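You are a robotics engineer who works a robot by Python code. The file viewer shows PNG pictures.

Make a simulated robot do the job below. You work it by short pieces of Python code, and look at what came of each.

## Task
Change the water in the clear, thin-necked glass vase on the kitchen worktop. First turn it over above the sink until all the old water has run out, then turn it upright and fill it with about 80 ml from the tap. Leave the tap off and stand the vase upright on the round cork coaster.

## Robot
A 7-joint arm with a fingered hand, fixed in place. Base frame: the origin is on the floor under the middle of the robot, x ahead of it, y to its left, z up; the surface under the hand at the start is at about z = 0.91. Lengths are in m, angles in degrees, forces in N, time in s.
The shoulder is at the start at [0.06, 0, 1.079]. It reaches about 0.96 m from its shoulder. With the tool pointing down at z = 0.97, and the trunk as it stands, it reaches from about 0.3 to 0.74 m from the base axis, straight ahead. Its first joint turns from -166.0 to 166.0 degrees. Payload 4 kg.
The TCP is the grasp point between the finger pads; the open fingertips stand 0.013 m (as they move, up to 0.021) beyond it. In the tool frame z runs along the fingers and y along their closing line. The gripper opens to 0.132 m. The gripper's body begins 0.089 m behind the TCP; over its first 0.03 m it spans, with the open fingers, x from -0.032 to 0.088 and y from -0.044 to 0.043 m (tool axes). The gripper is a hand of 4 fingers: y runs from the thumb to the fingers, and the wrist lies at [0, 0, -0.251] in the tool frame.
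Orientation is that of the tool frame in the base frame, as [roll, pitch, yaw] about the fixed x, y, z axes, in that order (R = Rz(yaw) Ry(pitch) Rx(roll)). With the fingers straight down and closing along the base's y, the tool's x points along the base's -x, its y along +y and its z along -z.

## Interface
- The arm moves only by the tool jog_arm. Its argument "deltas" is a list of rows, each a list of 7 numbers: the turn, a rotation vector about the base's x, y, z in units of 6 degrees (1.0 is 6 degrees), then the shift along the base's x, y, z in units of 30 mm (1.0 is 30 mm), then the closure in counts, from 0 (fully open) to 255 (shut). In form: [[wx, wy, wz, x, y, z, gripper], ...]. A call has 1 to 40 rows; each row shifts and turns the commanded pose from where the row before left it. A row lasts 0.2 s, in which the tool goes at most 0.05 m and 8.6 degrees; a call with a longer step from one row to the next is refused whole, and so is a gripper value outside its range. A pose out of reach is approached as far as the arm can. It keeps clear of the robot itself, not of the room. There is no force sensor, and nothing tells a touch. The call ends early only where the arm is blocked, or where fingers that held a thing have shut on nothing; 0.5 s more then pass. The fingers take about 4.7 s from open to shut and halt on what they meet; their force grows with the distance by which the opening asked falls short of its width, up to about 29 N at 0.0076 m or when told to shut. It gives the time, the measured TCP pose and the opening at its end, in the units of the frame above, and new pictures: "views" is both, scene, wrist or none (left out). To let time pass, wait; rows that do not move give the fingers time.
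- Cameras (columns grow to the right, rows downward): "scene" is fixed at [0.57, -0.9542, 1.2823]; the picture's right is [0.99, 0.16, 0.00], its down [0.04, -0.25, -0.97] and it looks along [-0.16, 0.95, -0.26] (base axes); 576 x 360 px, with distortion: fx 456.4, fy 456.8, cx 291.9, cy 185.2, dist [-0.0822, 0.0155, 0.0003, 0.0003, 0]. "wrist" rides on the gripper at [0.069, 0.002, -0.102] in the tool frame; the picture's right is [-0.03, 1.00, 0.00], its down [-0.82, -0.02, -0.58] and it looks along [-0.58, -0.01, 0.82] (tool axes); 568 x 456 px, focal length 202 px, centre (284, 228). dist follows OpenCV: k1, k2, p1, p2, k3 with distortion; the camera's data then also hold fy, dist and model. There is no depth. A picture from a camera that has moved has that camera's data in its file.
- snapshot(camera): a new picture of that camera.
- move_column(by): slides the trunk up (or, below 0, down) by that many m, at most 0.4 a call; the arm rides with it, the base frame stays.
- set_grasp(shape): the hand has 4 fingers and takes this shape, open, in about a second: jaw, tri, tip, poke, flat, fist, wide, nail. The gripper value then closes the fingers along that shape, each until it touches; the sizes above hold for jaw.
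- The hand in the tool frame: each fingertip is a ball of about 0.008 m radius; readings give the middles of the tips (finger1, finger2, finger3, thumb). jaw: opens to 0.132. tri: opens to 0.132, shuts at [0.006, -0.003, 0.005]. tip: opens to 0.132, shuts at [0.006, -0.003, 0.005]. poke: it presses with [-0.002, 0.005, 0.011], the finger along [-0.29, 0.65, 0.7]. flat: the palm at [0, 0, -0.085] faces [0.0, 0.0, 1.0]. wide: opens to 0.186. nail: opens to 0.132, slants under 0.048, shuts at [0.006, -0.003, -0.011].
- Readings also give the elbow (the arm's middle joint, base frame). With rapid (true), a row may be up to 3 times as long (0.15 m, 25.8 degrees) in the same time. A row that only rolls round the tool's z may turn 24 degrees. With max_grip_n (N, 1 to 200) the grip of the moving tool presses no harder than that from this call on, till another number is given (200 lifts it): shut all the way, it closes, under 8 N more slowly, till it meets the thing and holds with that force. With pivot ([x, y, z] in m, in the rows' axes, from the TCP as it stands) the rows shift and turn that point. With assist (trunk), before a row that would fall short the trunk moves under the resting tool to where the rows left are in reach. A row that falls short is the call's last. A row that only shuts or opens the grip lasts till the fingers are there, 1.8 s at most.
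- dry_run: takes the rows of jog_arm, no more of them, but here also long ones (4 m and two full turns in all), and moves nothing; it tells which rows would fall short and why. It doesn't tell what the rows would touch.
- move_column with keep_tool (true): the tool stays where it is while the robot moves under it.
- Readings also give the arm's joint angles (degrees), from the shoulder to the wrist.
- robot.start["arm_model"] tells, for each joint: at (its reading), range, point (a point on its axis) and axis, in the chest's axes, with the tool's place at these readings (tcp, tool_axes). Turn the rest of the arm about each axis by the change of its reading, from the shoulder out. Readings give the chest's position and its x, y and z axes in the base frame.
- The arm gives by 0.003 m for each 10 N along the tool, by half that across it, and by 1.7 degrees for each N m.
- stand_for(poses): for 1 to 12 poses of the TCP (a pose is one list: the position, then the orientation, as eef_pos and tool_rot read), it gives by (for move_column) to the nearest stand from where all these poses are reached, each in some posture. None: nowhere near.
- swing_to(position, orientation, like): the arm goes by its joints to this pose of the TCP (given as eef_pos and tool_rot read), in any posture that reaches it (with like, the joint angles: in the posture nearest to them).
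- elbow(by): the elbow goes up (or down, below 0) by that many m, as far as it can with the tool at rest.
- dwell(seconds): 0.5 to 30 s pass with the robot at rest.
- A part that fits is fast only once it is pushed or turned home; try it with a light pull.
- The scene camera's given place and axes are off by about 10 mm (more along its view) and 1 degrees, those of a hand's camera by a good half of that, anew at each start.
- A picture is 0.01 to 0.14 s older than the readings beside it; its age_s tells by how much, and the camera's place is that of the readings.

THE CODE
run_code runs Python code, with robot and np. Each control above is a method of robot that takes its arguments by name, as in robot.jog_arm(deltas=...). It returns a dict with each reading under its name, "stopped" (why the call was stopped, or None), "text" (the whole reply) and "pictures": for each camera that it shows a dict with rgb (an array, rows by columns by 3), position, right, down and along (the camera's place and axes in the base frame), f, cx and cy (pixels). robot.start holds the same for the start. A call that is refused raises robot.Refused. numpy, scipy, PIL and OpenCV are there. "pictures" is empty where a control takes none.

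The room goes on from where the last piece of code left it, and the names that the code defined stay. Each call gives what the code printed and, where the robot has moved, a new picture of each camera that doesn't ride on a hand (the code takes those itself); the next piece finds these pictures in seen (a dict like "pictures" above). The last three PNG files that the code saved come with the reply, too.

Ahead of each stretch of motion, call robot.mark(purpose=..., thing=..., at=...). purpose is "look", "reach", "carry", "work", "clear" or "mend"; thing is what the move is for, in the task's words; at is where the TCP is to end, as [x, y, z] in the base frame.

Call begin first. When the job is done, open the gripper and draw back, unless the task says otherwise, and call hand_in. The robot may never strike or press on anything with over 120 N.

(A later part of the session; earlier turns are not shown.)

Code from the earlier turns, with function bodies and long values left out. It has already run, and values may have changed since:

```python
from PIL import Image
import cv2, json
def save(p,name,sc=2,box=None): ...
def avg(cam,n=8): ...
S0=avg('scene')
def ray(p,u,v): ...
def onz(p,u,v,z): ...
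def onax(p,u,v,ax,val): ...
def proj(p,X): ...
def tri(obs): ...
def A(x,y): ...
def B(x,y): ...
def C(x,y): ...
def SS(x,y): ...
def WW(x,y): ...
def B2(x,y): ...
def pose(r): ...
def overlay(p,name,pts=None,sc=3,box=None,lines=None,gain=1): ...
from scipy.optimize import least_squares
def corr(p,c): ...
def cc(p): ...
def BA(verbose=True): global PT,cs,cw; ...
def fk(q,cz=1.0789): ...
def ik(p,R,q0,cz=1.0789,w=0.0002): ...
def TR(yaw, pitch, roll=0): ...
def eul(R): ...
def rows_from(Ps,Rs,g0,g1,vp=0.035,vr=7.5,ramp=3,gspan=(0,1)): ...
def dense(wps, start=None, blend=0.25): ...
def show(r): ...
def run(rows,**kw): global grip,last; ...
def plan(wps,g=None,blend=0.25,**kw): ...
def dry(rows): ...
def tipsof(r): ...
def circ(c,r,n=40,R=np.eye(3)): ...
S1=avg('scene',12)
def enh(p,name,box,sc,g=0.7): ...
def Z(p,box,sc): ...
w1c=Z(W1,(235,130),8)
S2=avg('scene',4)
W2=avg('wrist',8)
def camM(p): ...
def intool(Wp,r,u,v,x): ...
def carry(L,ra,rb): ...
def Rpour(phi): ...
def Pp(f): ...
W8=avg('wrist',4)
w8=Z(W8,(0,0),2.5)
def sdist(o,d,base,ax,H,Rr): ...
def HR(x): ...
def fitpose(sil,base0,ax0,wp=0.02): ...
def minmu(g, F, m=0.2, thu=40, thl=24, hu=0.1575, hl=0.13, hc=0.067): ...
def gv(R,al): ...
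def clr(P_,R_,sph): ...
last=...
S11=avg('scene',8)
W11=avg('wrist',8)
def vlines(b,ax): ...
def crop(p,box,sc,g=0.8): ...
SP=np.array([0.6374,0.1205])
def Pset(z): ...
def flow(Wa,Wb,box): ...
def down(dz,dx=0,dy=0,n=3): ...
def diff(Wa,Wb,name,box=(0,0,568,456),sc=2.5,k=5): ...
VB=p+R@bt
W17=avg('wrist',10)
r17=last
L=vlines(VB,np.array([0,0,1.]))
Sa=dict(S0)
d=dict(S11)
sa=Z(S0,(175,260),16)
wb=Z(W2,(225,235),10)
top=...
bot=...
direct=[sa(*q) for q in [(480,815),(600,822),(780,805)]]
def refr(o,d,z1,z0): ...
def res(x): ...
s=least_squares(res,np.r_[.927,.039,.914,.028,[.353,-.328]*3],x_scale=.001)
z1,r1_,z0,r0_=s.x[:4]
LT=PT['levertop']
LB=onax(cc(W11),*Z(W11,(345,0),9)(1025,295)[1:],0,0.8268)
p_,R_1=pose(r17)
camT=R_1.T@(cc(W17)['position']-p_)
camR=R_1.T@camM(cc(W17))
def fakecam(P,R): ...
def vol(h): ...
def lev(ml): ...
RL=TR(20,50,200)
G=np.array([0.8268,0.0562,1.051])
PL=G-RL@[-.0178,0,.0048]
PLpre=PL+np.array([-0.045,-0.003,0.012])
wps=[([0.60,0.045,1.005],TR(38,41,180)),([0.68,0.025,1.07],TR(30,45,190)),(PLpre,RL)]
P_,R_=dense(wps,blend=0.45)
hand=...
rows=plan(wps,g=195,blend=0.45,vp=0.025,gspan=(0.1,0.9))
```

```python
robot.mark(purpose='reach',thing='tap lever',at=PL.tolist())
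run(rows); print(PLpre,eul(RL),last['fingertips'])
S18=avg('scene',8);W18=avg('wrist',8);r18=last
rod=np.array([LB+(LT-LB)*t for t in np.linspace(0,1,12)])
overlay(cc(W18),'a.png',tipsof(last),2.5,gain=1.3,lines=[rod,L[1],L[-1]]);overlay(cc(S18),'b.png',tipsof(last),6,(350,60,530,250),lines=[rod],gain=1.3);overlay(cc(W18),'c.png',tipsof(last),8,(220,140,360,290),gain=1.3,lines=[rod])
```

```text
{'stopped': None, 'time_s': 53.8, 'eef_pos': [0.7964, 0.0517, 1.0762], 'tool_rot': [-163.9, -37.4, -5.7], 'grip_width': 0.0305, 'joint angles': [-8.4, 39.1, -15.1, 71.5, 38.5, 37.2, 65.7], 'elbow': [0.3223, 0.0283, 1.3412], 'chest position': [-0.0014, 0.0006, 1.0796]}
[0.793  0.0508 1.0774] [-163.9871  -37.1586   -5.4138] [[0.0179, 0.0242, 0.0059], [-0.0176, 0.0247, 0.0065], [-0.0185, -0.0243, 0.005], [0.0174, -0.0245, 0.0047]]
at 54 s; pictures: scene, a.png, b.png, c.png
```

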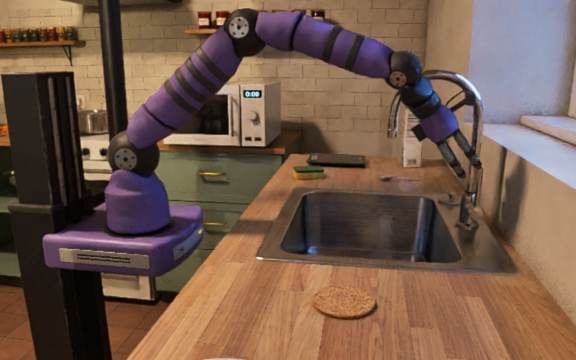

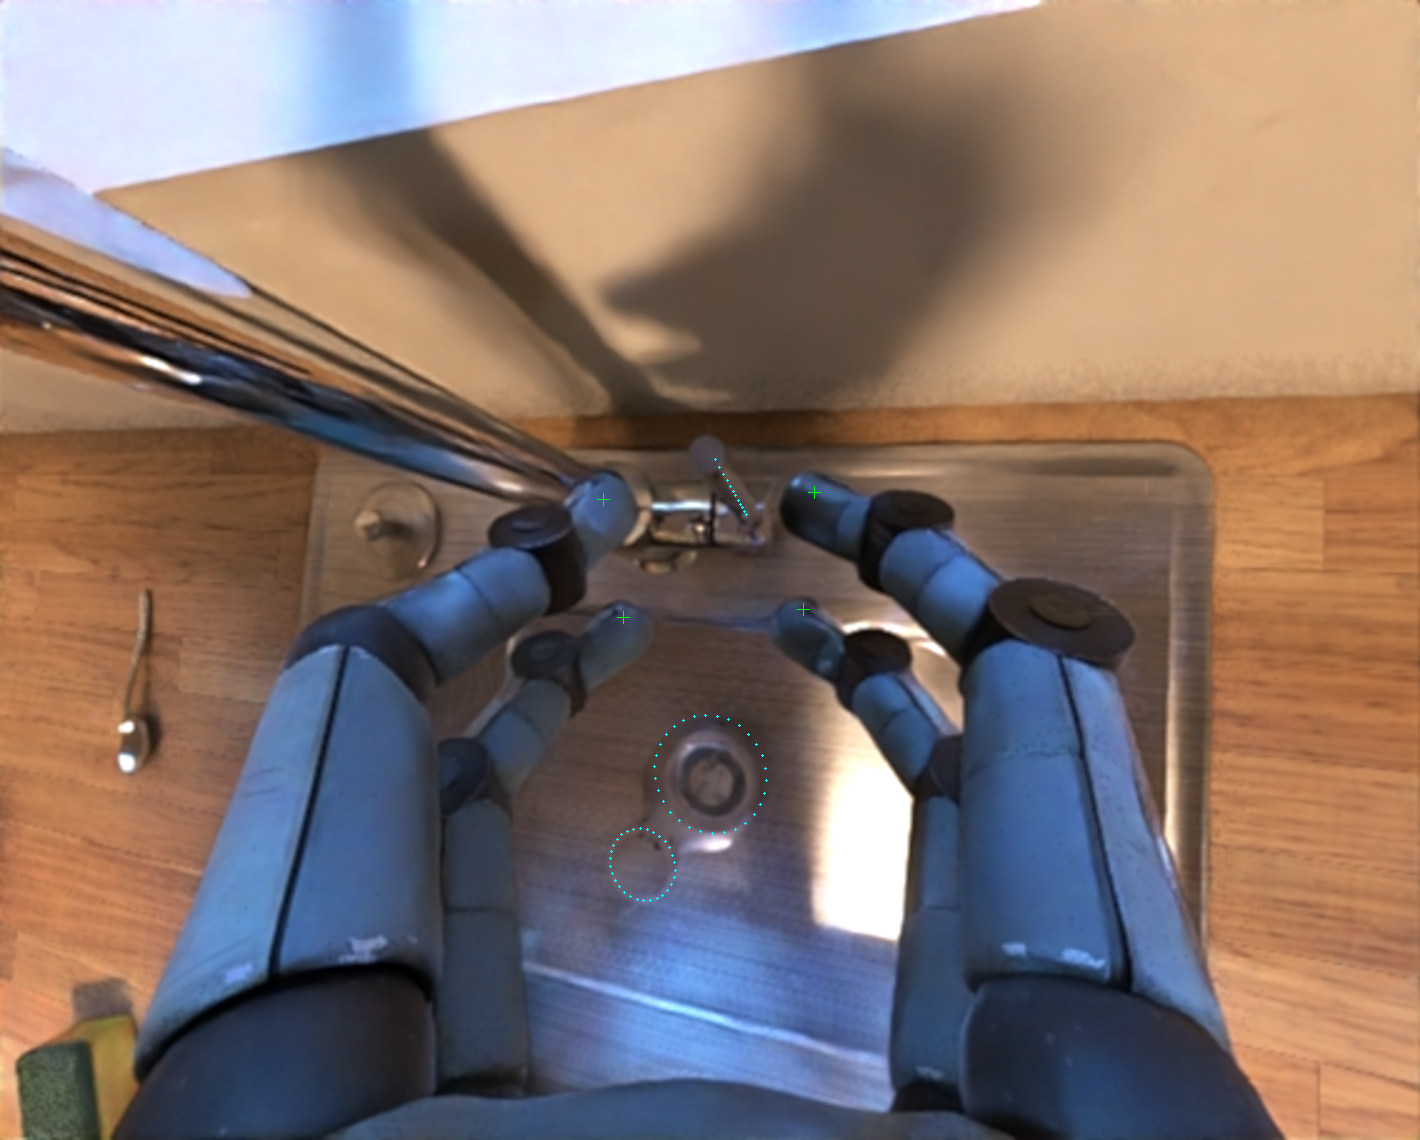

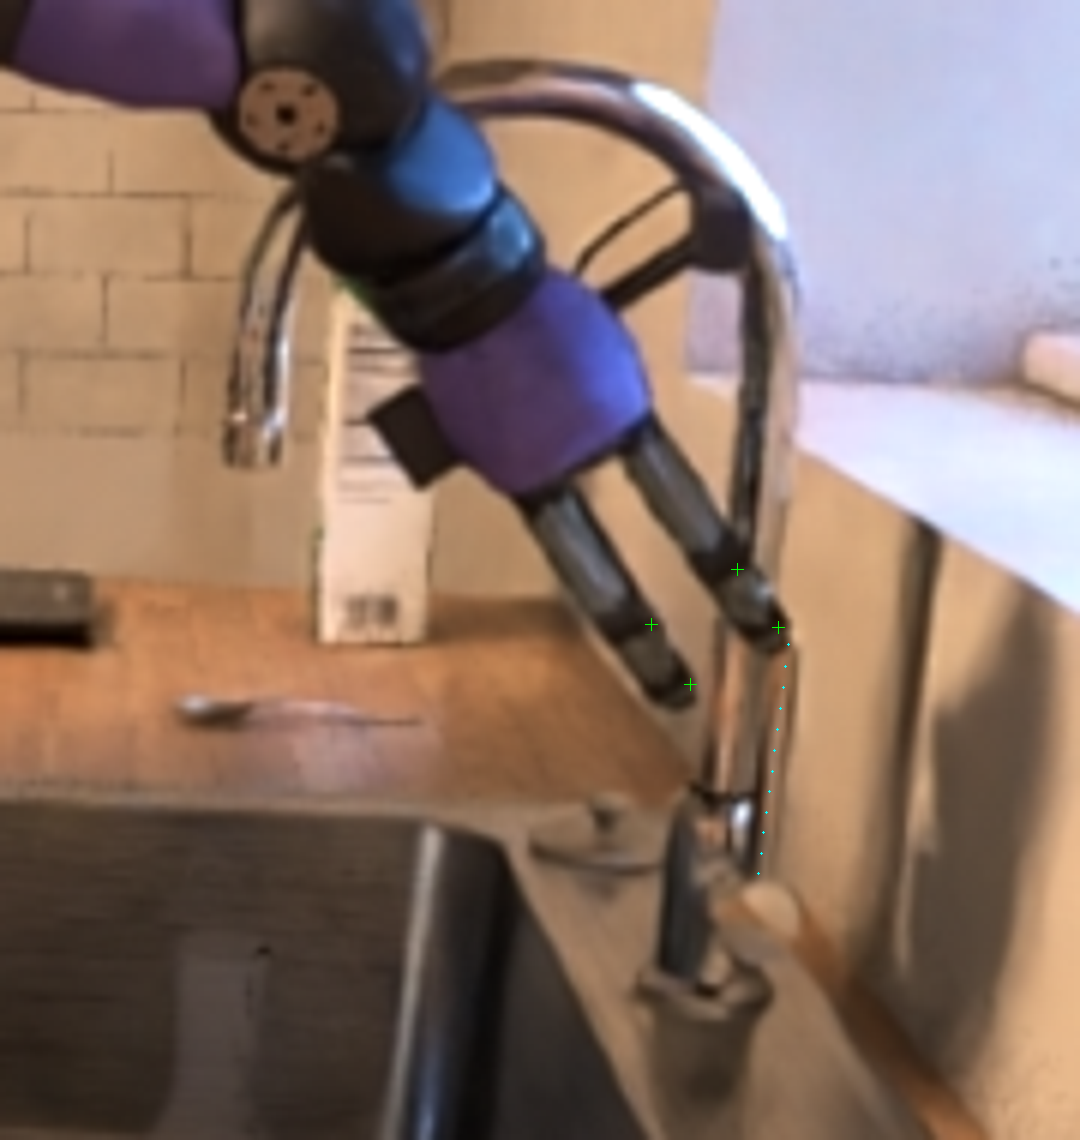

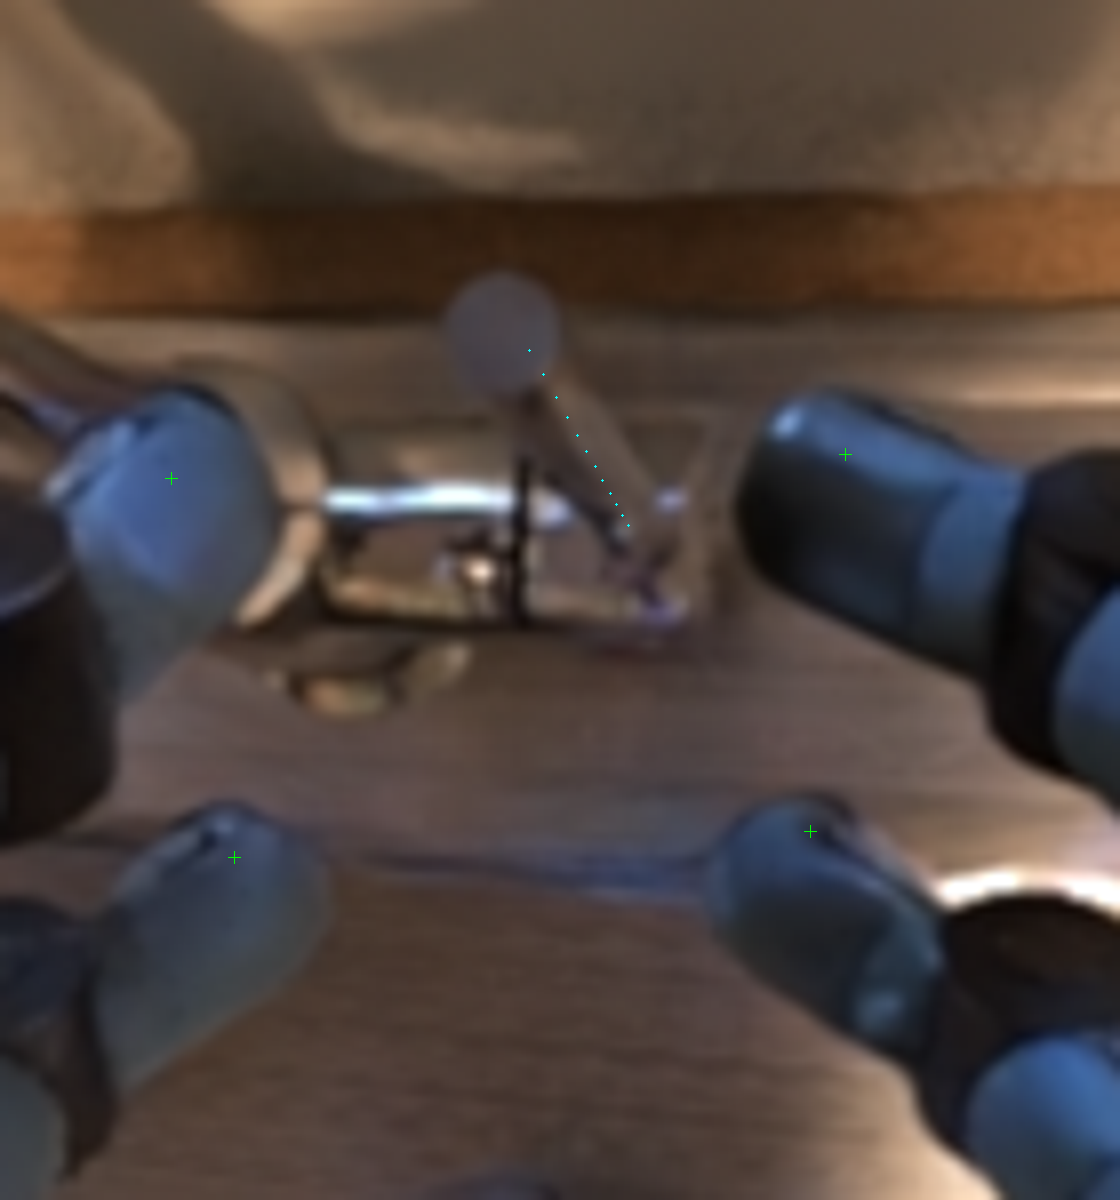

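```python
w18=Z(W18,(220,140),8)
LT2=onz(cc(W18),*w18(502,331)[1:],1.0656); LB2=onz(cc(W18),*w18(640,530)[1:],0.9774); print(LT2,LB2,onz(cc(W18),*w18(522,525)[1:],0.977))
G=LT2+(LB2-LT2)*0.17+[0.0005,0,0]; PL=G-RL@[-.0178,0,.0048]
run(plan([(PL,RL)],g=212,vp=0.010,ramp=3)); print(PL,last['fingertips'])
S19=avg('scene',4);W19=avg('wrist',8);r19=last
rod=np.array([LB2+(LT2-LB2)*t for t in np.linspace(0,1,12)])
overlay(cc(S19),'b.png',tipsof(last),6,(350,60,530,250),lines=[rod],gain=1.3);overlay(cc(W19),'c.png',np.r_[tipsof(last),[G]],8,(210,170,350,300),gain=1.5,lines=[rod])
```

```text
[0.8285 0.0575 1.0656] [0.8263 0.0604 0.9774] [0.8267 0.0771 0.977 ]
{'stopped': None, 'time_s': 55.7, 'eef_pos': [0.8378, 0.0542, 1.0665], 'tool_rot': [-164.1, -36.7, -5.5], 'grip_width': 0.0213, 'joint angles': [-7.6, 48.2, -16.7, 56.2, 37.2, 43.4, 70.8], 'elbow': [0.3587, 0.031, 1.297], 'chest position': [-0.0012, 0.0005, 1.0796]}
[0.8399 0.0556 1.065 ] [[0.0187, 0.0186, 0.0043], [-0.0179, 0.0182, 0.0049], [-0.0188, -0.0185, 0.0051], [0.0175, -0.0194, 0.0049]]
at 56 s; pictures: scene, b.png, c.png
```

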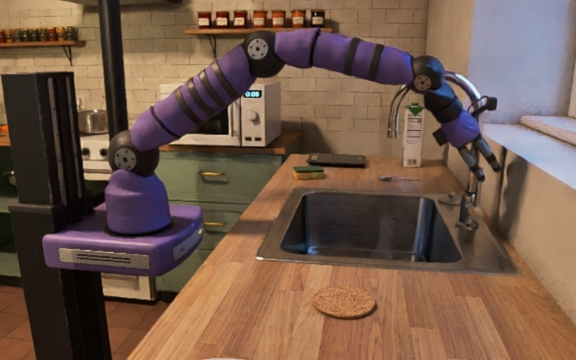

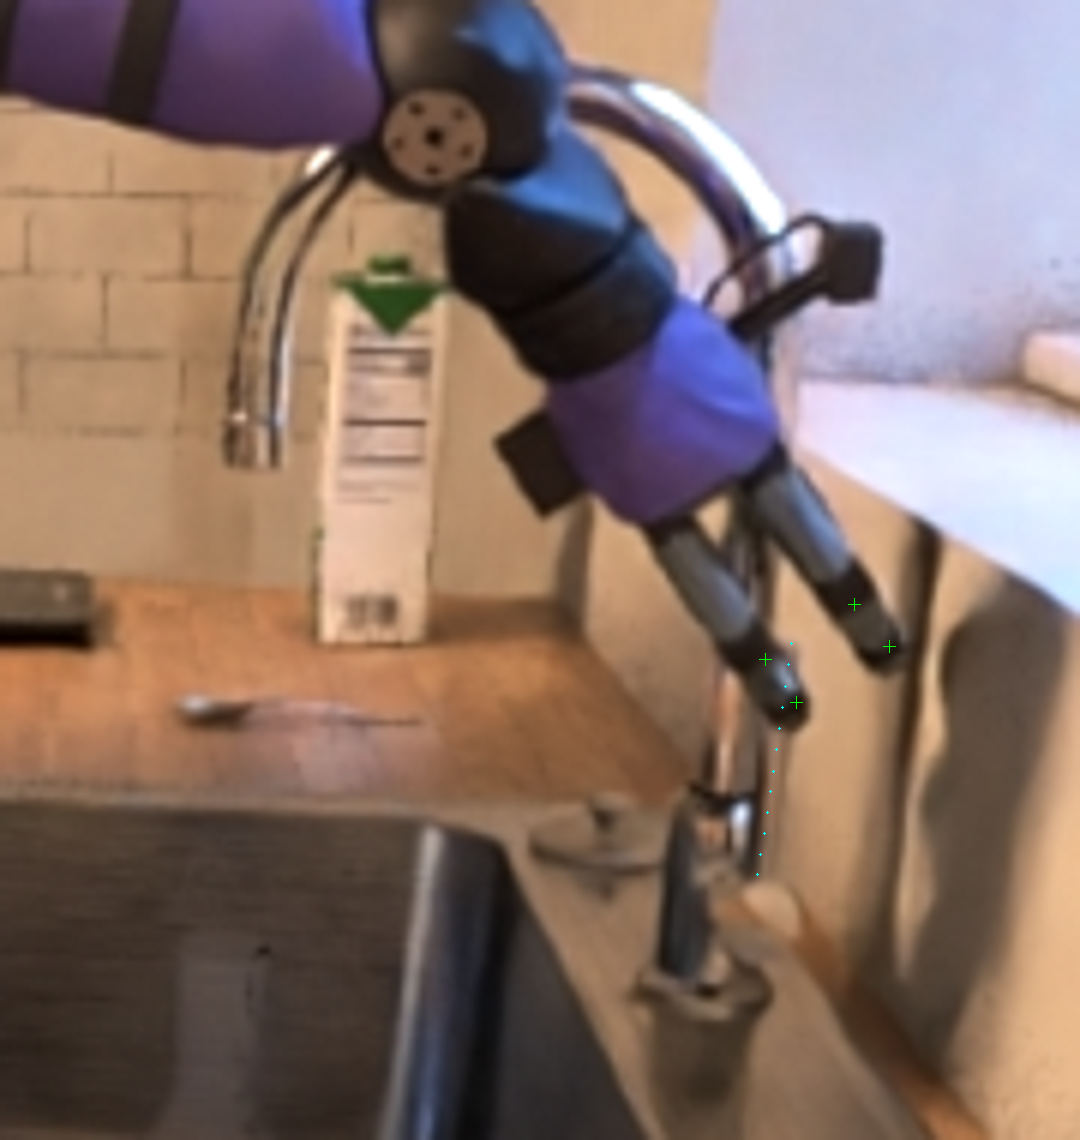

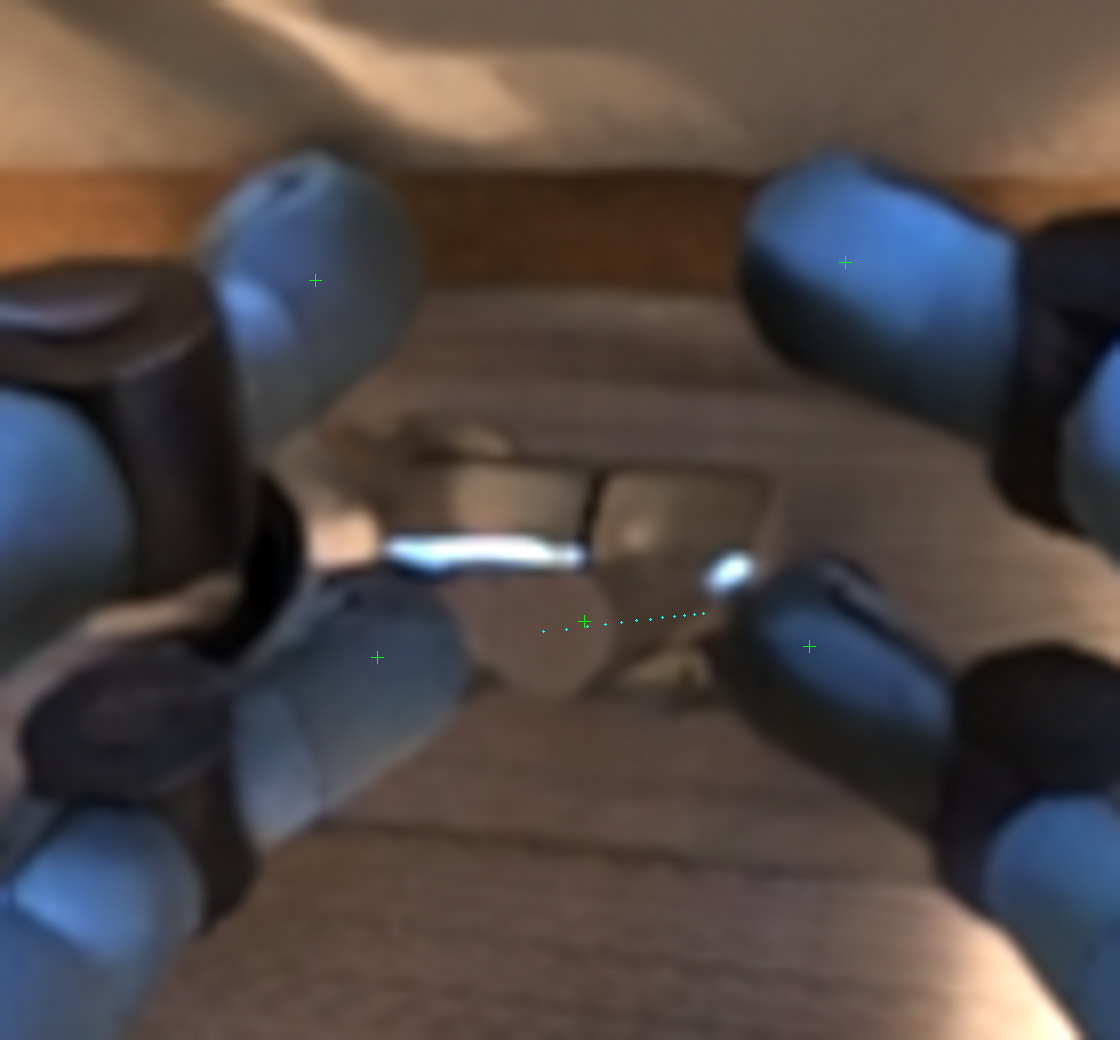

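```python
d=np.array([0.0031,0.0013,-0.002])/2/.03
run([[0,0,0,*d,218],[0,0,0,*d,222],[0,0,0,0,0,0,222],[0,0,0,0,0,0,255]],max_grip_n=14); print(last['fingertips'])
S20=avg('scene',8);W20=avg('wrist',10);r20=last
overlay(cc(S20),'b.png',tipsof(last),6,(350,60,530,250),gain=1.3);overlay(cc(W20),'c.png',np.r_[tipsof(last),[G]],8,(210,170,350,300),gain=1.5,lines=[rod])
def wl(ml,B=None): h,r=lev(ml); return circ((VB if B is None else B)+[0,0,h],r,36)
overlay(cc(W20),'a.png',None,10,(225,290,335,405),gain=1.8,lines=[wl(80)])
```

```text
{'stopped': None, 'time_s': 57.6, 'eef_pos': [0.8398, 0.056, 1.0653], 'tool_rot': [-164.1, -36.8, -5.5], 'grip_width': 0.0013, 'joint angles': [-7.8, 48.7, -16.8, 55.5, 37.1, 43.4, 71.1], 'elbow': [0.3629, 0.0297, 1.2969], 'chest position': [-0.0013, 0.0005, 1.0796]}
[[0.0176, 0.0078, 0.0048], [-0.0182, 0.013, 0.0051], [-0.0183, -0.0111, 0.0049], [0.0177, -0.0051, 0.0057]]
at 58 s; pictures: scene, b.png, c.png, a.png
```

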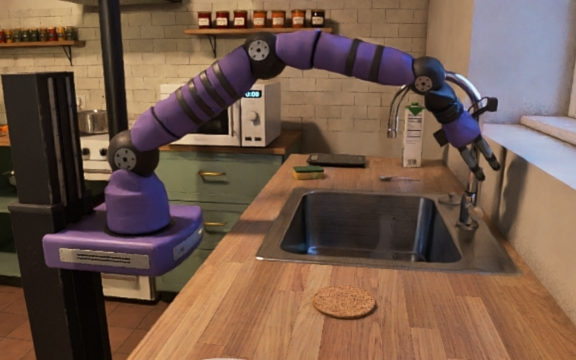

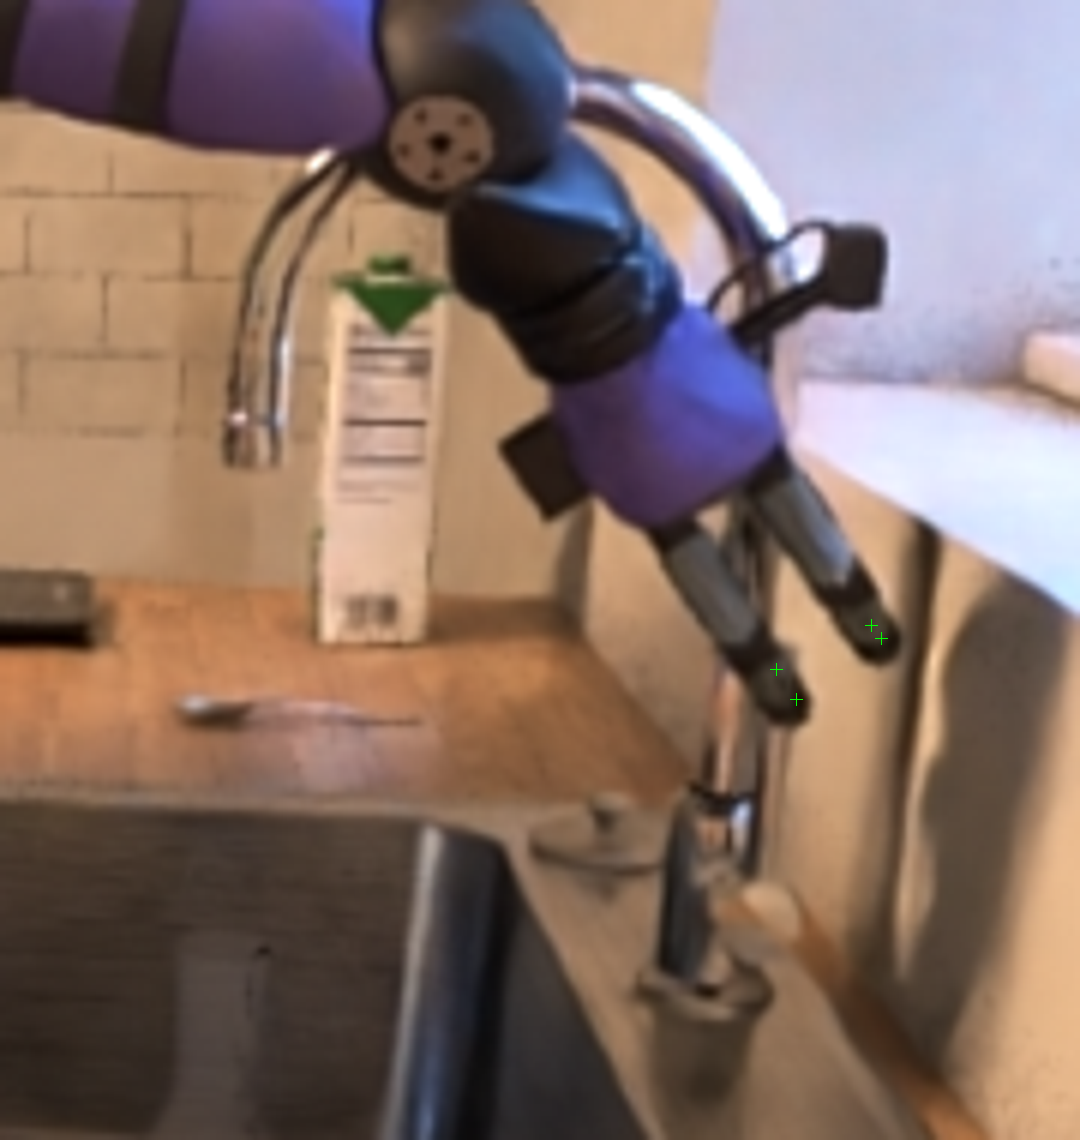

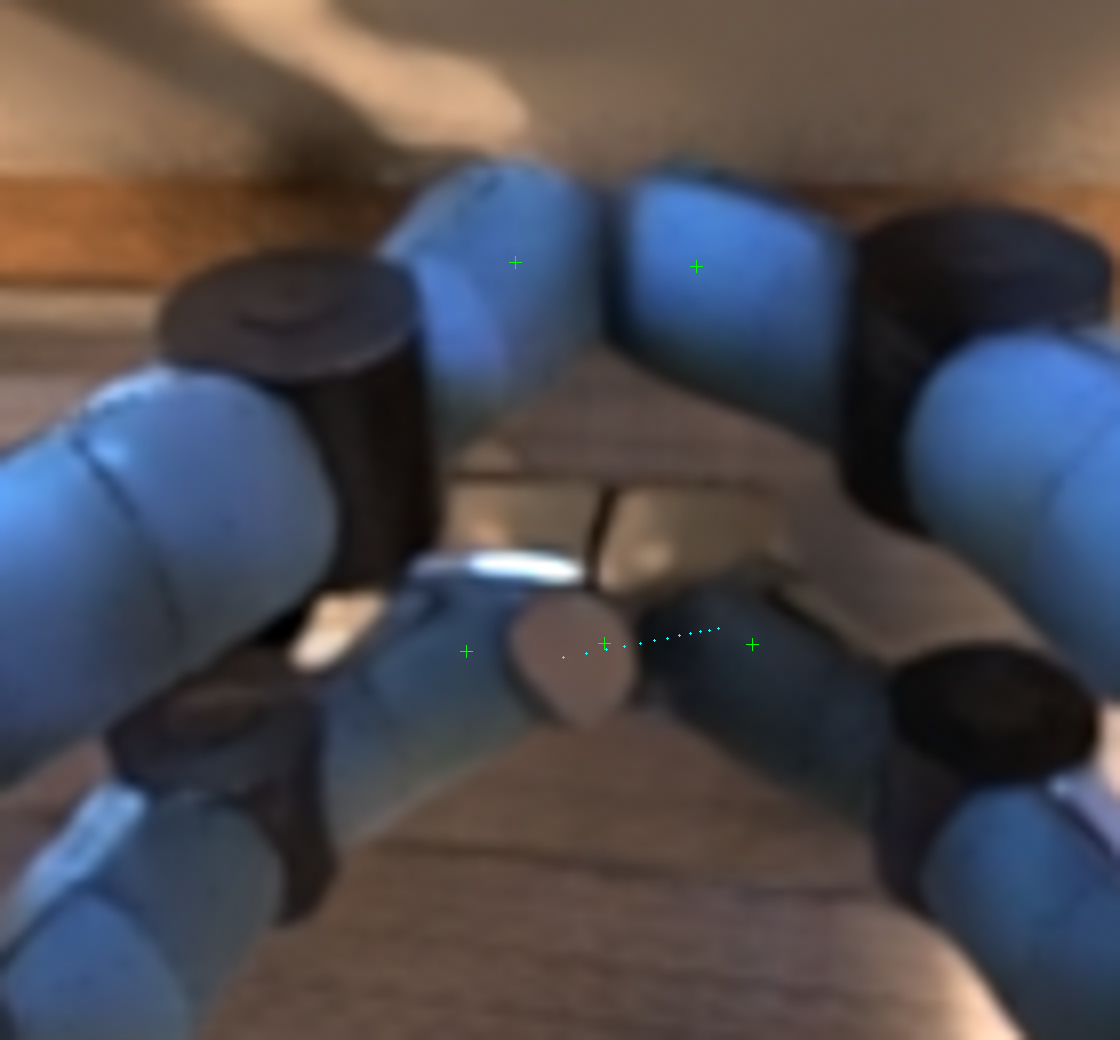

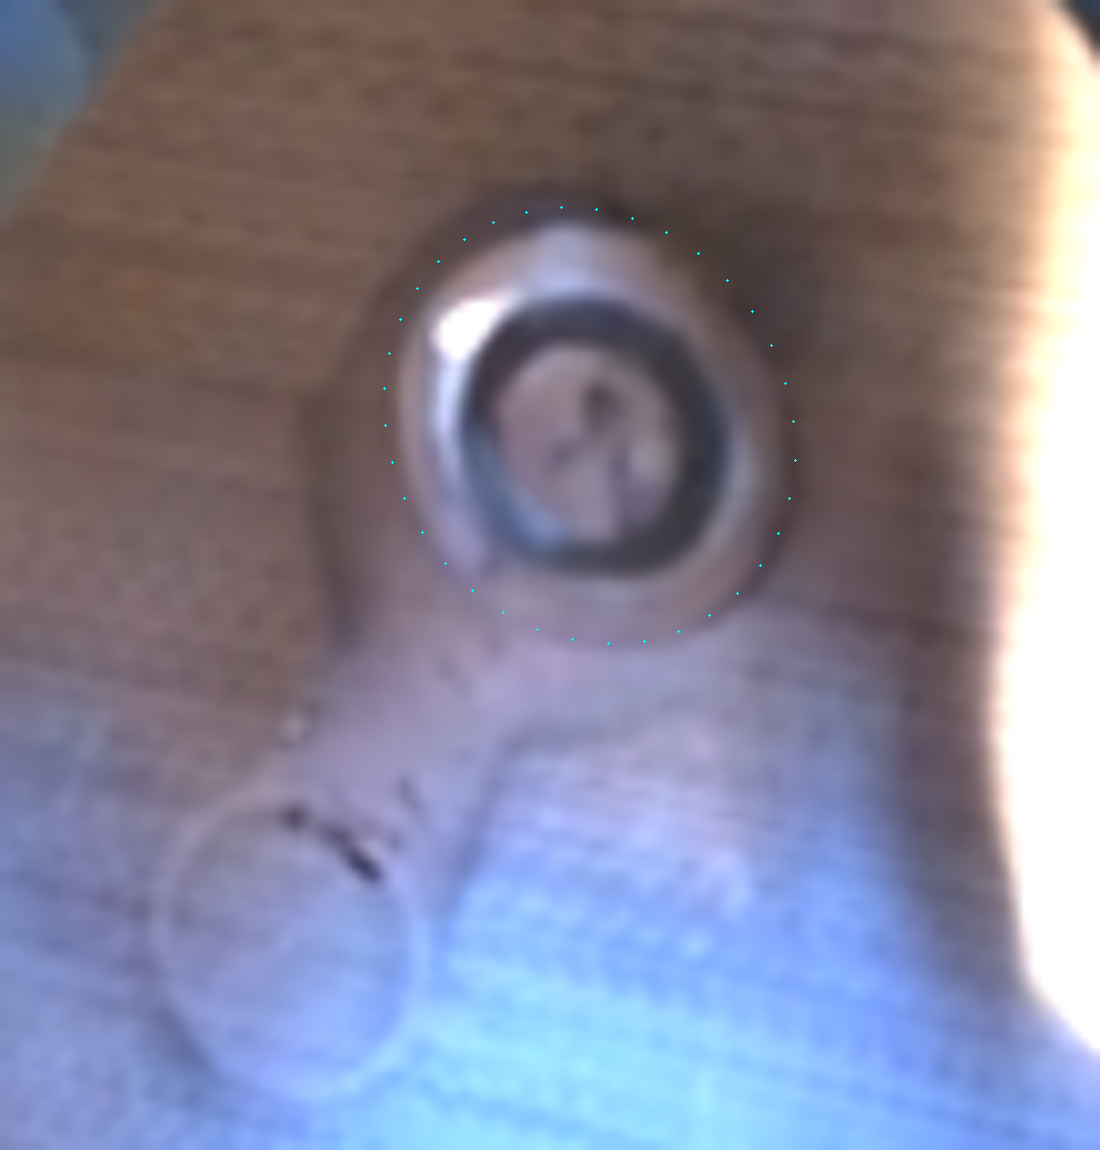

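```python
from scipy.ndimage import map_coordinates
sl=proj(cc(S20),np.array([np.r_[SP,z] for z in np.linspace(1.108,0.935,70)]))
def strip(S): 
    g=np.asarray(S['rgb'],float).mean(2); return np.stack([map_coordinates(g,[sl[:,1],sl[:,0]+k],order=1) for k in range(-8,9)],1)
ref=strip(S20)
def stream(S):
    d=strip(S)-ref; d=d-np.r_[d[:,:4].T,d[:,-4:].T].mean(0)[:,None]; d=cv2.blur(d,(1,5)); e=np.sqrt((d**2).mean(0)); return e[5:12].max(),np.r_[e[:4],e[-4:]].mean()
def snap(c): return robot.snapshot(camera=c)['pictures'][c]
print(stream(S19),stream(S18),stream(snap('scene')))
OUT=np.array([0,-1,-0.17]); pl0=pose(last)[0]; opened=0; log=[]
def lever(mm,n=1):
    global last,opened
    last=robot.jog_arm(deltas=[[0,0,0,*(OUT*mm/1000/n/.03),255]]*n,views='both'); opened+=mm; rec(last['pictures']['scene'],last['pictures']['wrist'])
def rec(S,W):
    e=dict(t=last['time_s'],cmd=opened,y=(pl0[1]-last['eef_pos'][1])*1000,s=stream(S),S=S,W=W); log.append(e); print(e['t'],e['cmd'],round(e['y'],1),np.round(e['s'],1),last['stopped'])
def sheet(es,name='a.png'):
    Image.fromarray(np.vstack([np.hstack([crop(e['S'],(345,120,435,250),4) for e in es]),np.hstack([crop(e['W'],(225,295,315,410),4) for e in es])])).save(name)
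robot.mark(purpose='work',thing='open the tap',at=(pl0+OUT*0.007).tolist())
for i in range(8):
    lever(2.0 if i==0 else 1.5); e=log[-1]
    if e['s'][0]>max(2.5,2.5*e['s'][1]) or e['cmd']-e['y']>4 or last['stopped']: break
sheet(log[-4:])
```

```text
(np.float64(0.9059555258387484), np.float64(0.45009952828910554)) (np.float64(0.9113487784683794), np.float64(0.4166185642631984)) (np.float64(1.1385370804933919), np.float64(0.7913576902933931))
58.2 2.0 1.2 [2.6 1. ] None
at 58 s; pictures: scene, a.png
```

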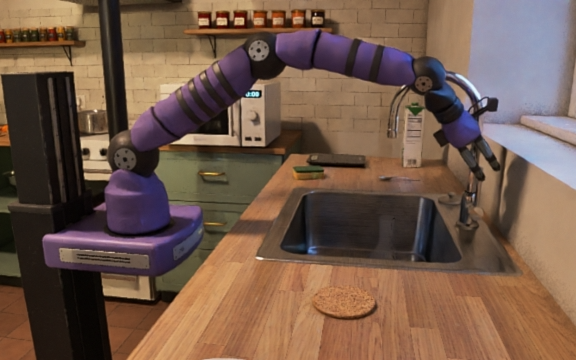

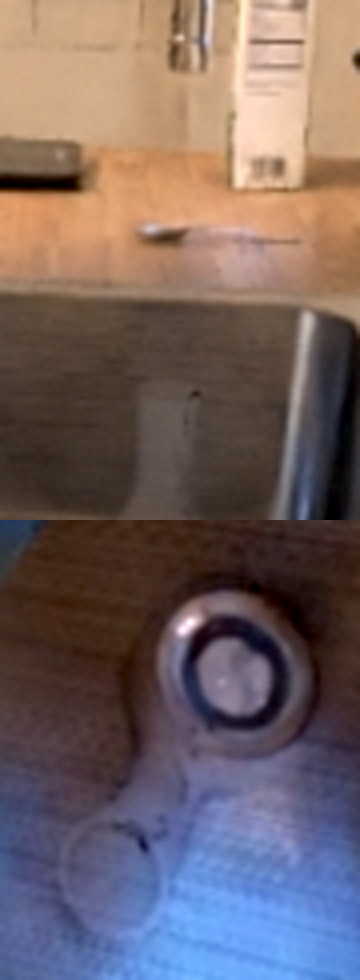

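```python
for i in range(7):
    lever(1.5); e=log[-1]
    if e['s'][0]>max(4,3*e['s'][1]) or e['cmd']-e['y']>4 or last['stopped']: break
sheet(log[-4:])
```

```text
58.8 3.5 3.1 [1.3 0.6] None
59.3 5.0 1.3 [2.  0.7] None
59.8 6.5 3.3 [1.5 0.6] None
60.5 8.0 4.2 [1.3 0.8] None
61.0 9.5 5.4 [1.  0.8] None
at 61 s; pictures: scene, a.png
```

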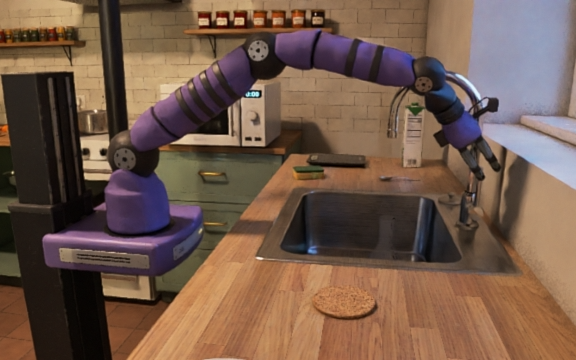

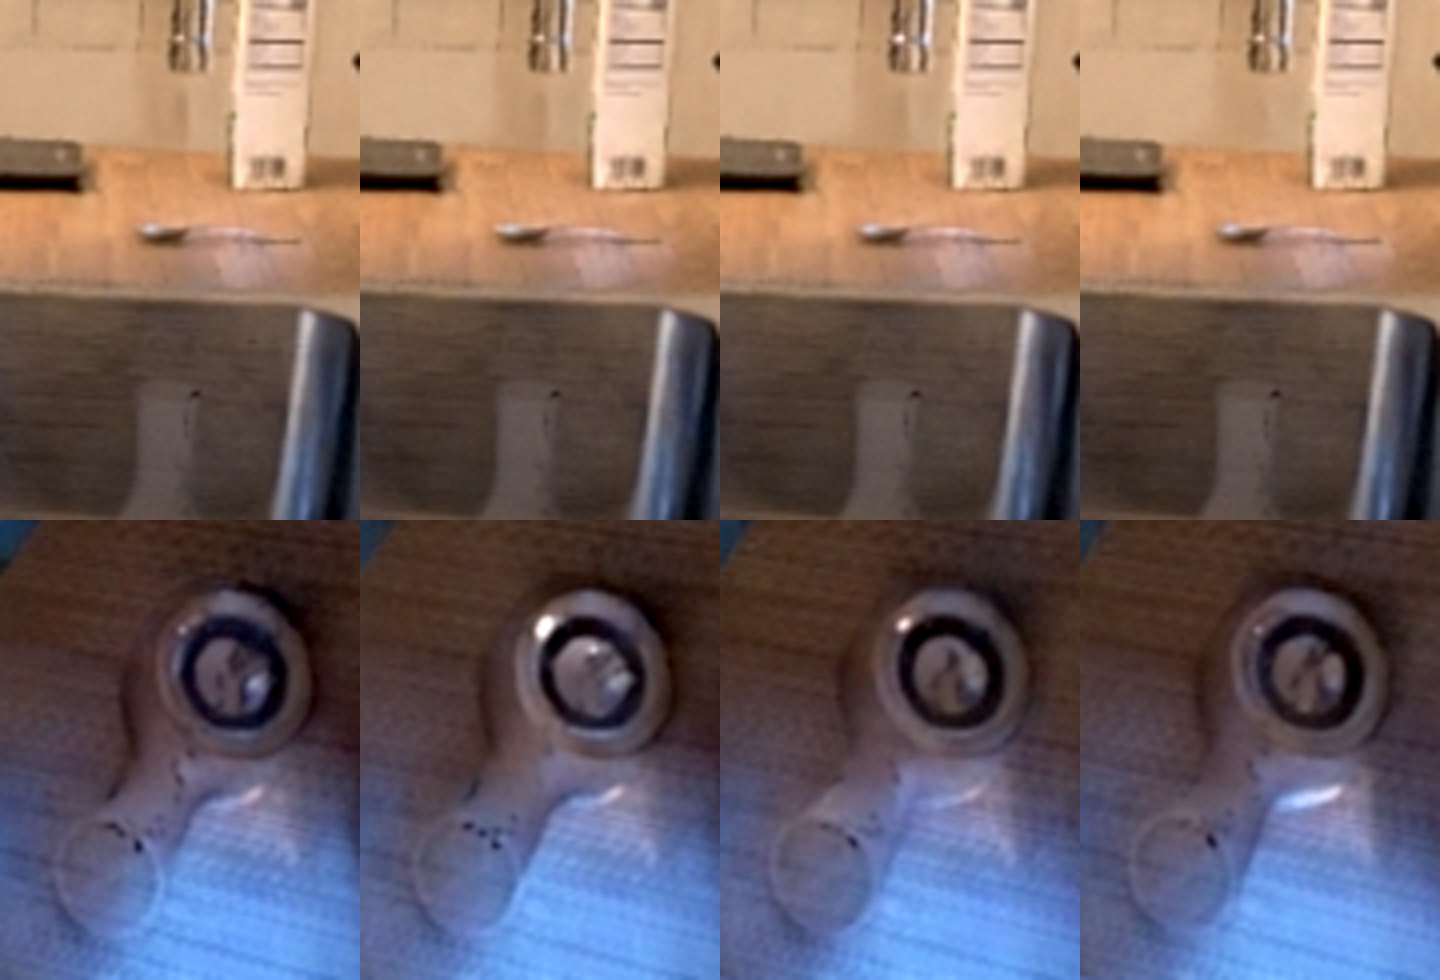

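```python
W21=avg('wrist',6); show(last); print(last['fingertips'])
Image.fromarray(np.hstack([crop(W20,(240,205,330,285),9,.7),crop(W21,(240,205,330,285),9,.7)])).save('a.png')
print(flow(W20,W21,(40,20,200,120)),flow(W20,W21,(272,242,292,262)),flow(W20,W21,(268,232,284,243)),W20['position'],W21['position'])
```

```text
{'stopped': None, 'time_s': 61.0, 'eef_pos': [0.8406, 0.0506, 1.0652], 'tool_rot': [-163.7, -36.7, -5.7], 'grip_width': 0.002, 'joint angles': [-6.8, 48.8, -16.3, 55.4, 37.5, 43.7, 70.4], 'elbow': [0.3623, 0.0254, 1.2956], 'chest position': [-0.0008, 0.0018, 1.0792]}
[[0.0176, 0.0077, 0.0049], [-0.0176, 0.0074, 0.0039], [-0.0177, -0.0165, 0.0062], [0.018, -0.0054, 0.0055]]
[-7.81  0.51] [-4.96 -1.01] [-4.43 -0.52] [0.8335 0.0266 1.1848] [0.8324 0.0207 1.1852]
at 61 s; pictures: a.png
```

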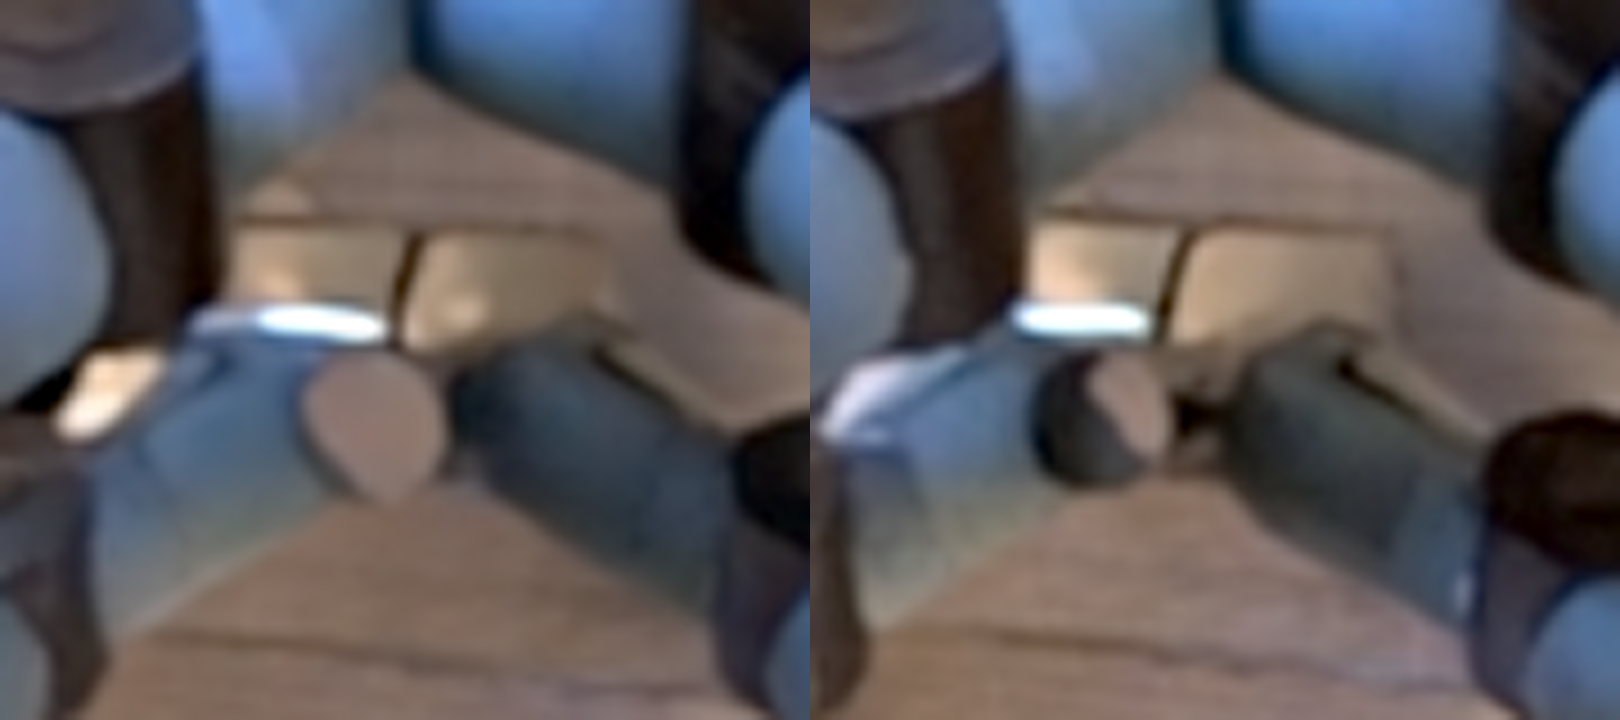

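```python
print(last['chest axes'],r20['chest axes'],fk(np.array(last['joint angles']))[0]-fk(np.array(r20['joint angles']))[0])
lever(-8.5,3); print(last['chest position'],last['chest axes'],last['fingertips'])
ang=0; RAD=0.091
def turn(deg,n=1):
    global last,ang
    rows=[]
    for k in range(n):
        a0,a1=np.radians([ang+deg*k/n,ang+deg*(k+1)/n]); rows.append([0,0,0,-RAD*(np.sin(a1)-np.sin(a0))/.03,0,RAD*(np.cos(a1)-np.cos(a0))/.03,255])
    last=robot.jog_arm(deltas=rows,views='both'); ang+=deg; rec2(last['pictures']['scene'],last['pictures']['wrist'])
def rec2(S,W):
    e=dict(t=last['time_s'],cmd=RAD*np.sin(np.radians(ang))*1000,y=(pl0[0]-last['eef_pos'][0])*1000,s=stream(S),S=S,W=W); log.append(e); print(e['t'],round(ang,1),round(e['cmd'],1),round(e['y'],1),np.round(e['s'],1),last['chest position'],last['fingertips'][1:3],last['stopped'])
for i in range(5):
    turn(1.2); e=log[-1]
    if e['s'][0]>max(4,3*e['s'][1]) or e['cmd']-e['y']>4 or last['stopped']: break
sheet(log[-4:])
Image.fromarray(np.hstack([crop(W,(240,205,330,285),6,.7) for W in (W20,log[-3]['W'],log[-1]['W'])])).save('b.png')
```

```text
[[1.0, -0.0001, 0.0002], [0.0001, 1.0, -0.0006], [-0.0002, 0.0006, 1.0]] [[1.0, -0.0002, -0.0002], [0.0002, 1.0, 0.0], [0.0002, 0.0, 1.0]] [ 0.0002 -0.0073 -0.001 ]
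61.9 1.0 1.6 [1.1 0.6] None
[-0.0008, 0.0012, 1.0792] [[1.0, -0.0003, 0.0001], [0.0003, 1.0, 0.0], [-0.0001, 0.0, 1.0]] [[0.0176, 0.0077, 0.0049], [-0.018, 0.0103, 0.0051], [-0.0169, -0.0125, 0.0047], [0.018, -0.0054, 0.0055]]
62.4 1.2 1.9 1.6 [1.3 0.8] [0.0003, -0.0006, 1.0787] [[-0.018, 0.0103, 0.0051], [-0.0182, -0.012, 0.0049]] None
62.8 2.4 3.8 2.0 [1.  0.8] [0.0004, -0.0005, 1.0786] [[-0.0174, 0.0114, 0.0051], [-0.0175, -0.0103, 0.0052]] None
63.3 3.6 5.7 5.5 [1.1 0.7] [0.0003, -0.0005, 1.0787] [[-0.0173, 0.0112, 0.005], [-0.0183, -0.0106, 0.0034]] None
64.0 4.8 7.6 7.3 [1.3 0.8] [0.0004, -0.0005, 1.0787] [[-0.0181, 0.0106, 0.0039], [-0.0173, -0.0063, 0.0033]] None
64.5 6.0 9.5 8.0 [1.1 0.6] [0.0004, -0.0005, 1.0787] [[-0.0181, 0.009, 0.0042], [-0.0173, -0.0063, 0.0033]] None
at 65 s; pictures: scene, a.png, b.png
```

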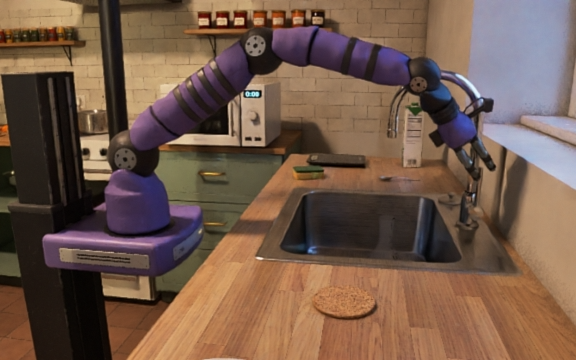

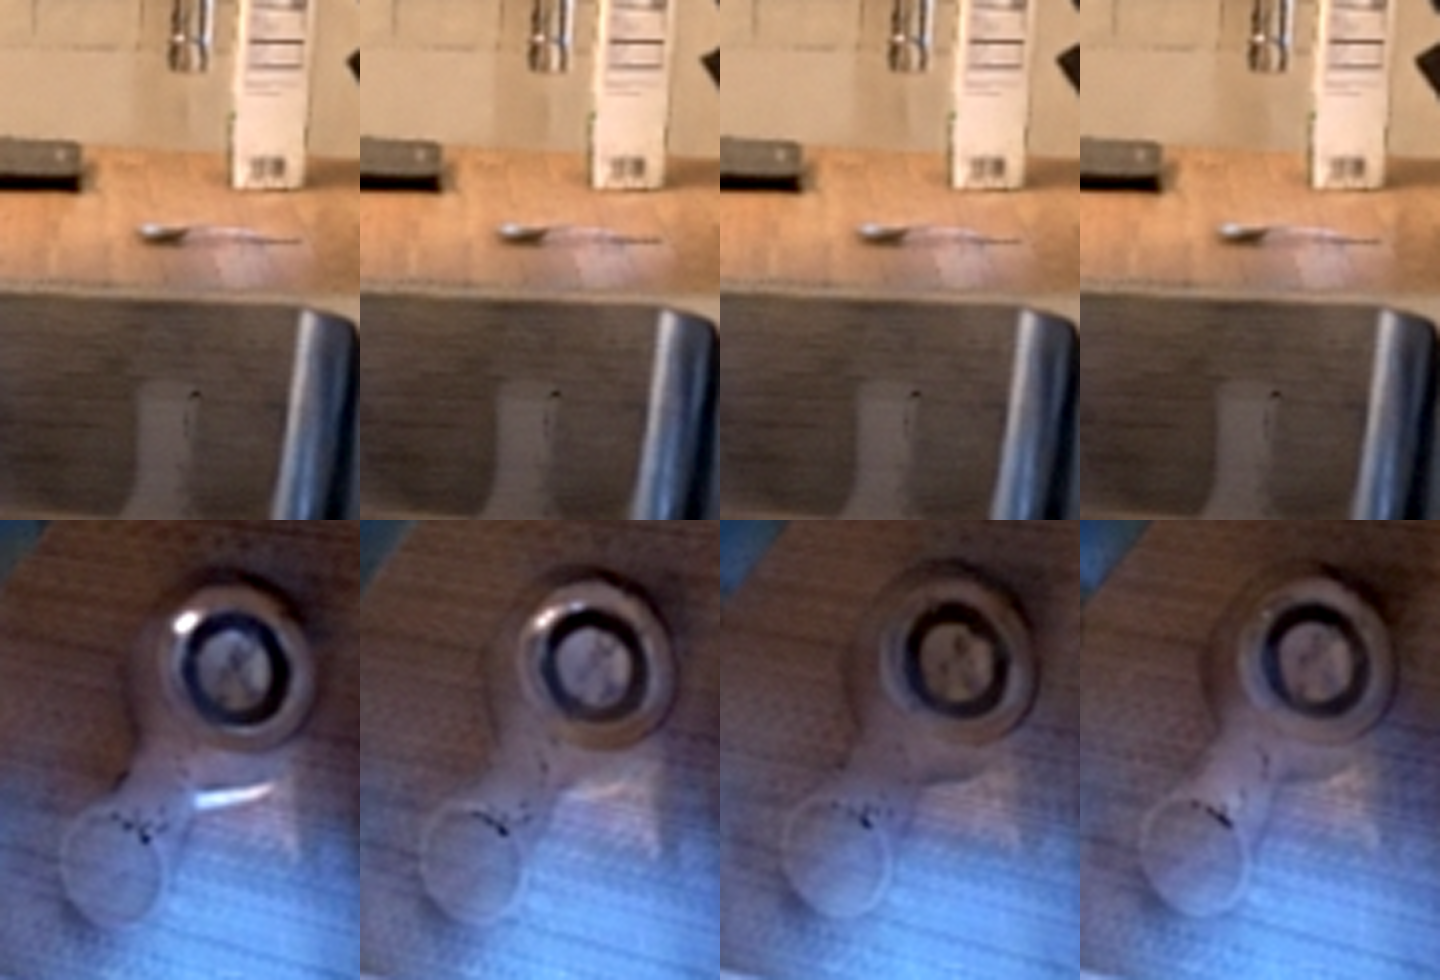

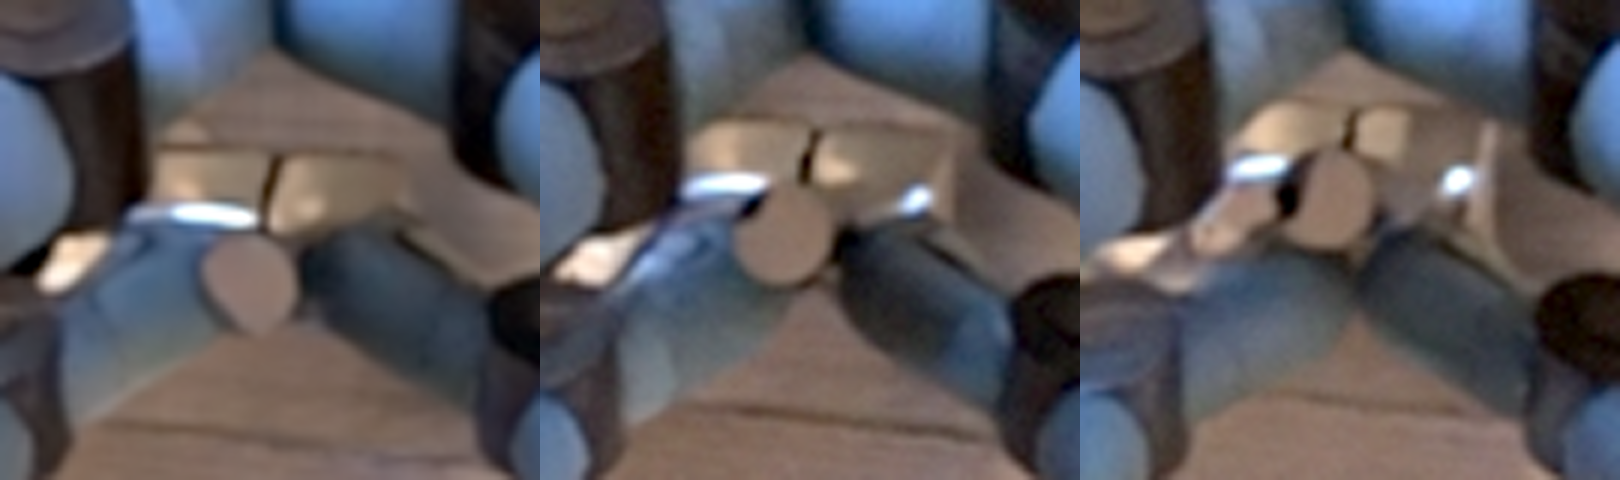

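```python
robot.mark(purpose='mend',thing='tap lever',at=(pl0+[0,0,0.004]).tolist())
back=np.array([RAD*np.sin(np.radians(ang)),0,RAD*(1-np.cos(np.radians(ang)))])-OUT*opened/1000+[0.0008,-0.0005,0.004]
run([[0,0,0,0,0,0,218]]+[[0,0,0,*(back/3/.03),218]]*3+[[0,0,0,0,0,0,218],[0,0,0,0,0,0,238]],max_grip_n=200); ang=0;opened=0
print(last['fingertips']); pl0=pose(last)[0]
W22=avg('wrist',8);S22=avg('scene',6);r22=last
Image.fromarray(np.hstack([crop(W,(240,205,330,285),9,.7) for W in (W20,W22)])).save('b.png')
```

```text
{'stopped': None, 'time_s': 67.0, 'eef_pos': [0.8415, 0.0552, 1.0698], 'tool_rot': [-164.1, -36.8, -5.4], 'grip_width': 0.0084, 'joint angles': [-7.6, 48.8, -16.9, 54.6, 36.8, 44.2, 71.6], 'elbow': [0.3586, 0.028, 1.2979], 'chest position': [0.0004, -0.0005, 1.0787]}
[[0.0179, 0.0111, 0.0053], [-0.0181, 0.0132, 0.0063], [-0.0176, -0.0139, 0.0052], [0.0179, -0.0124, 0.0045]]
at 67 s; pictures: scene, b.png
```

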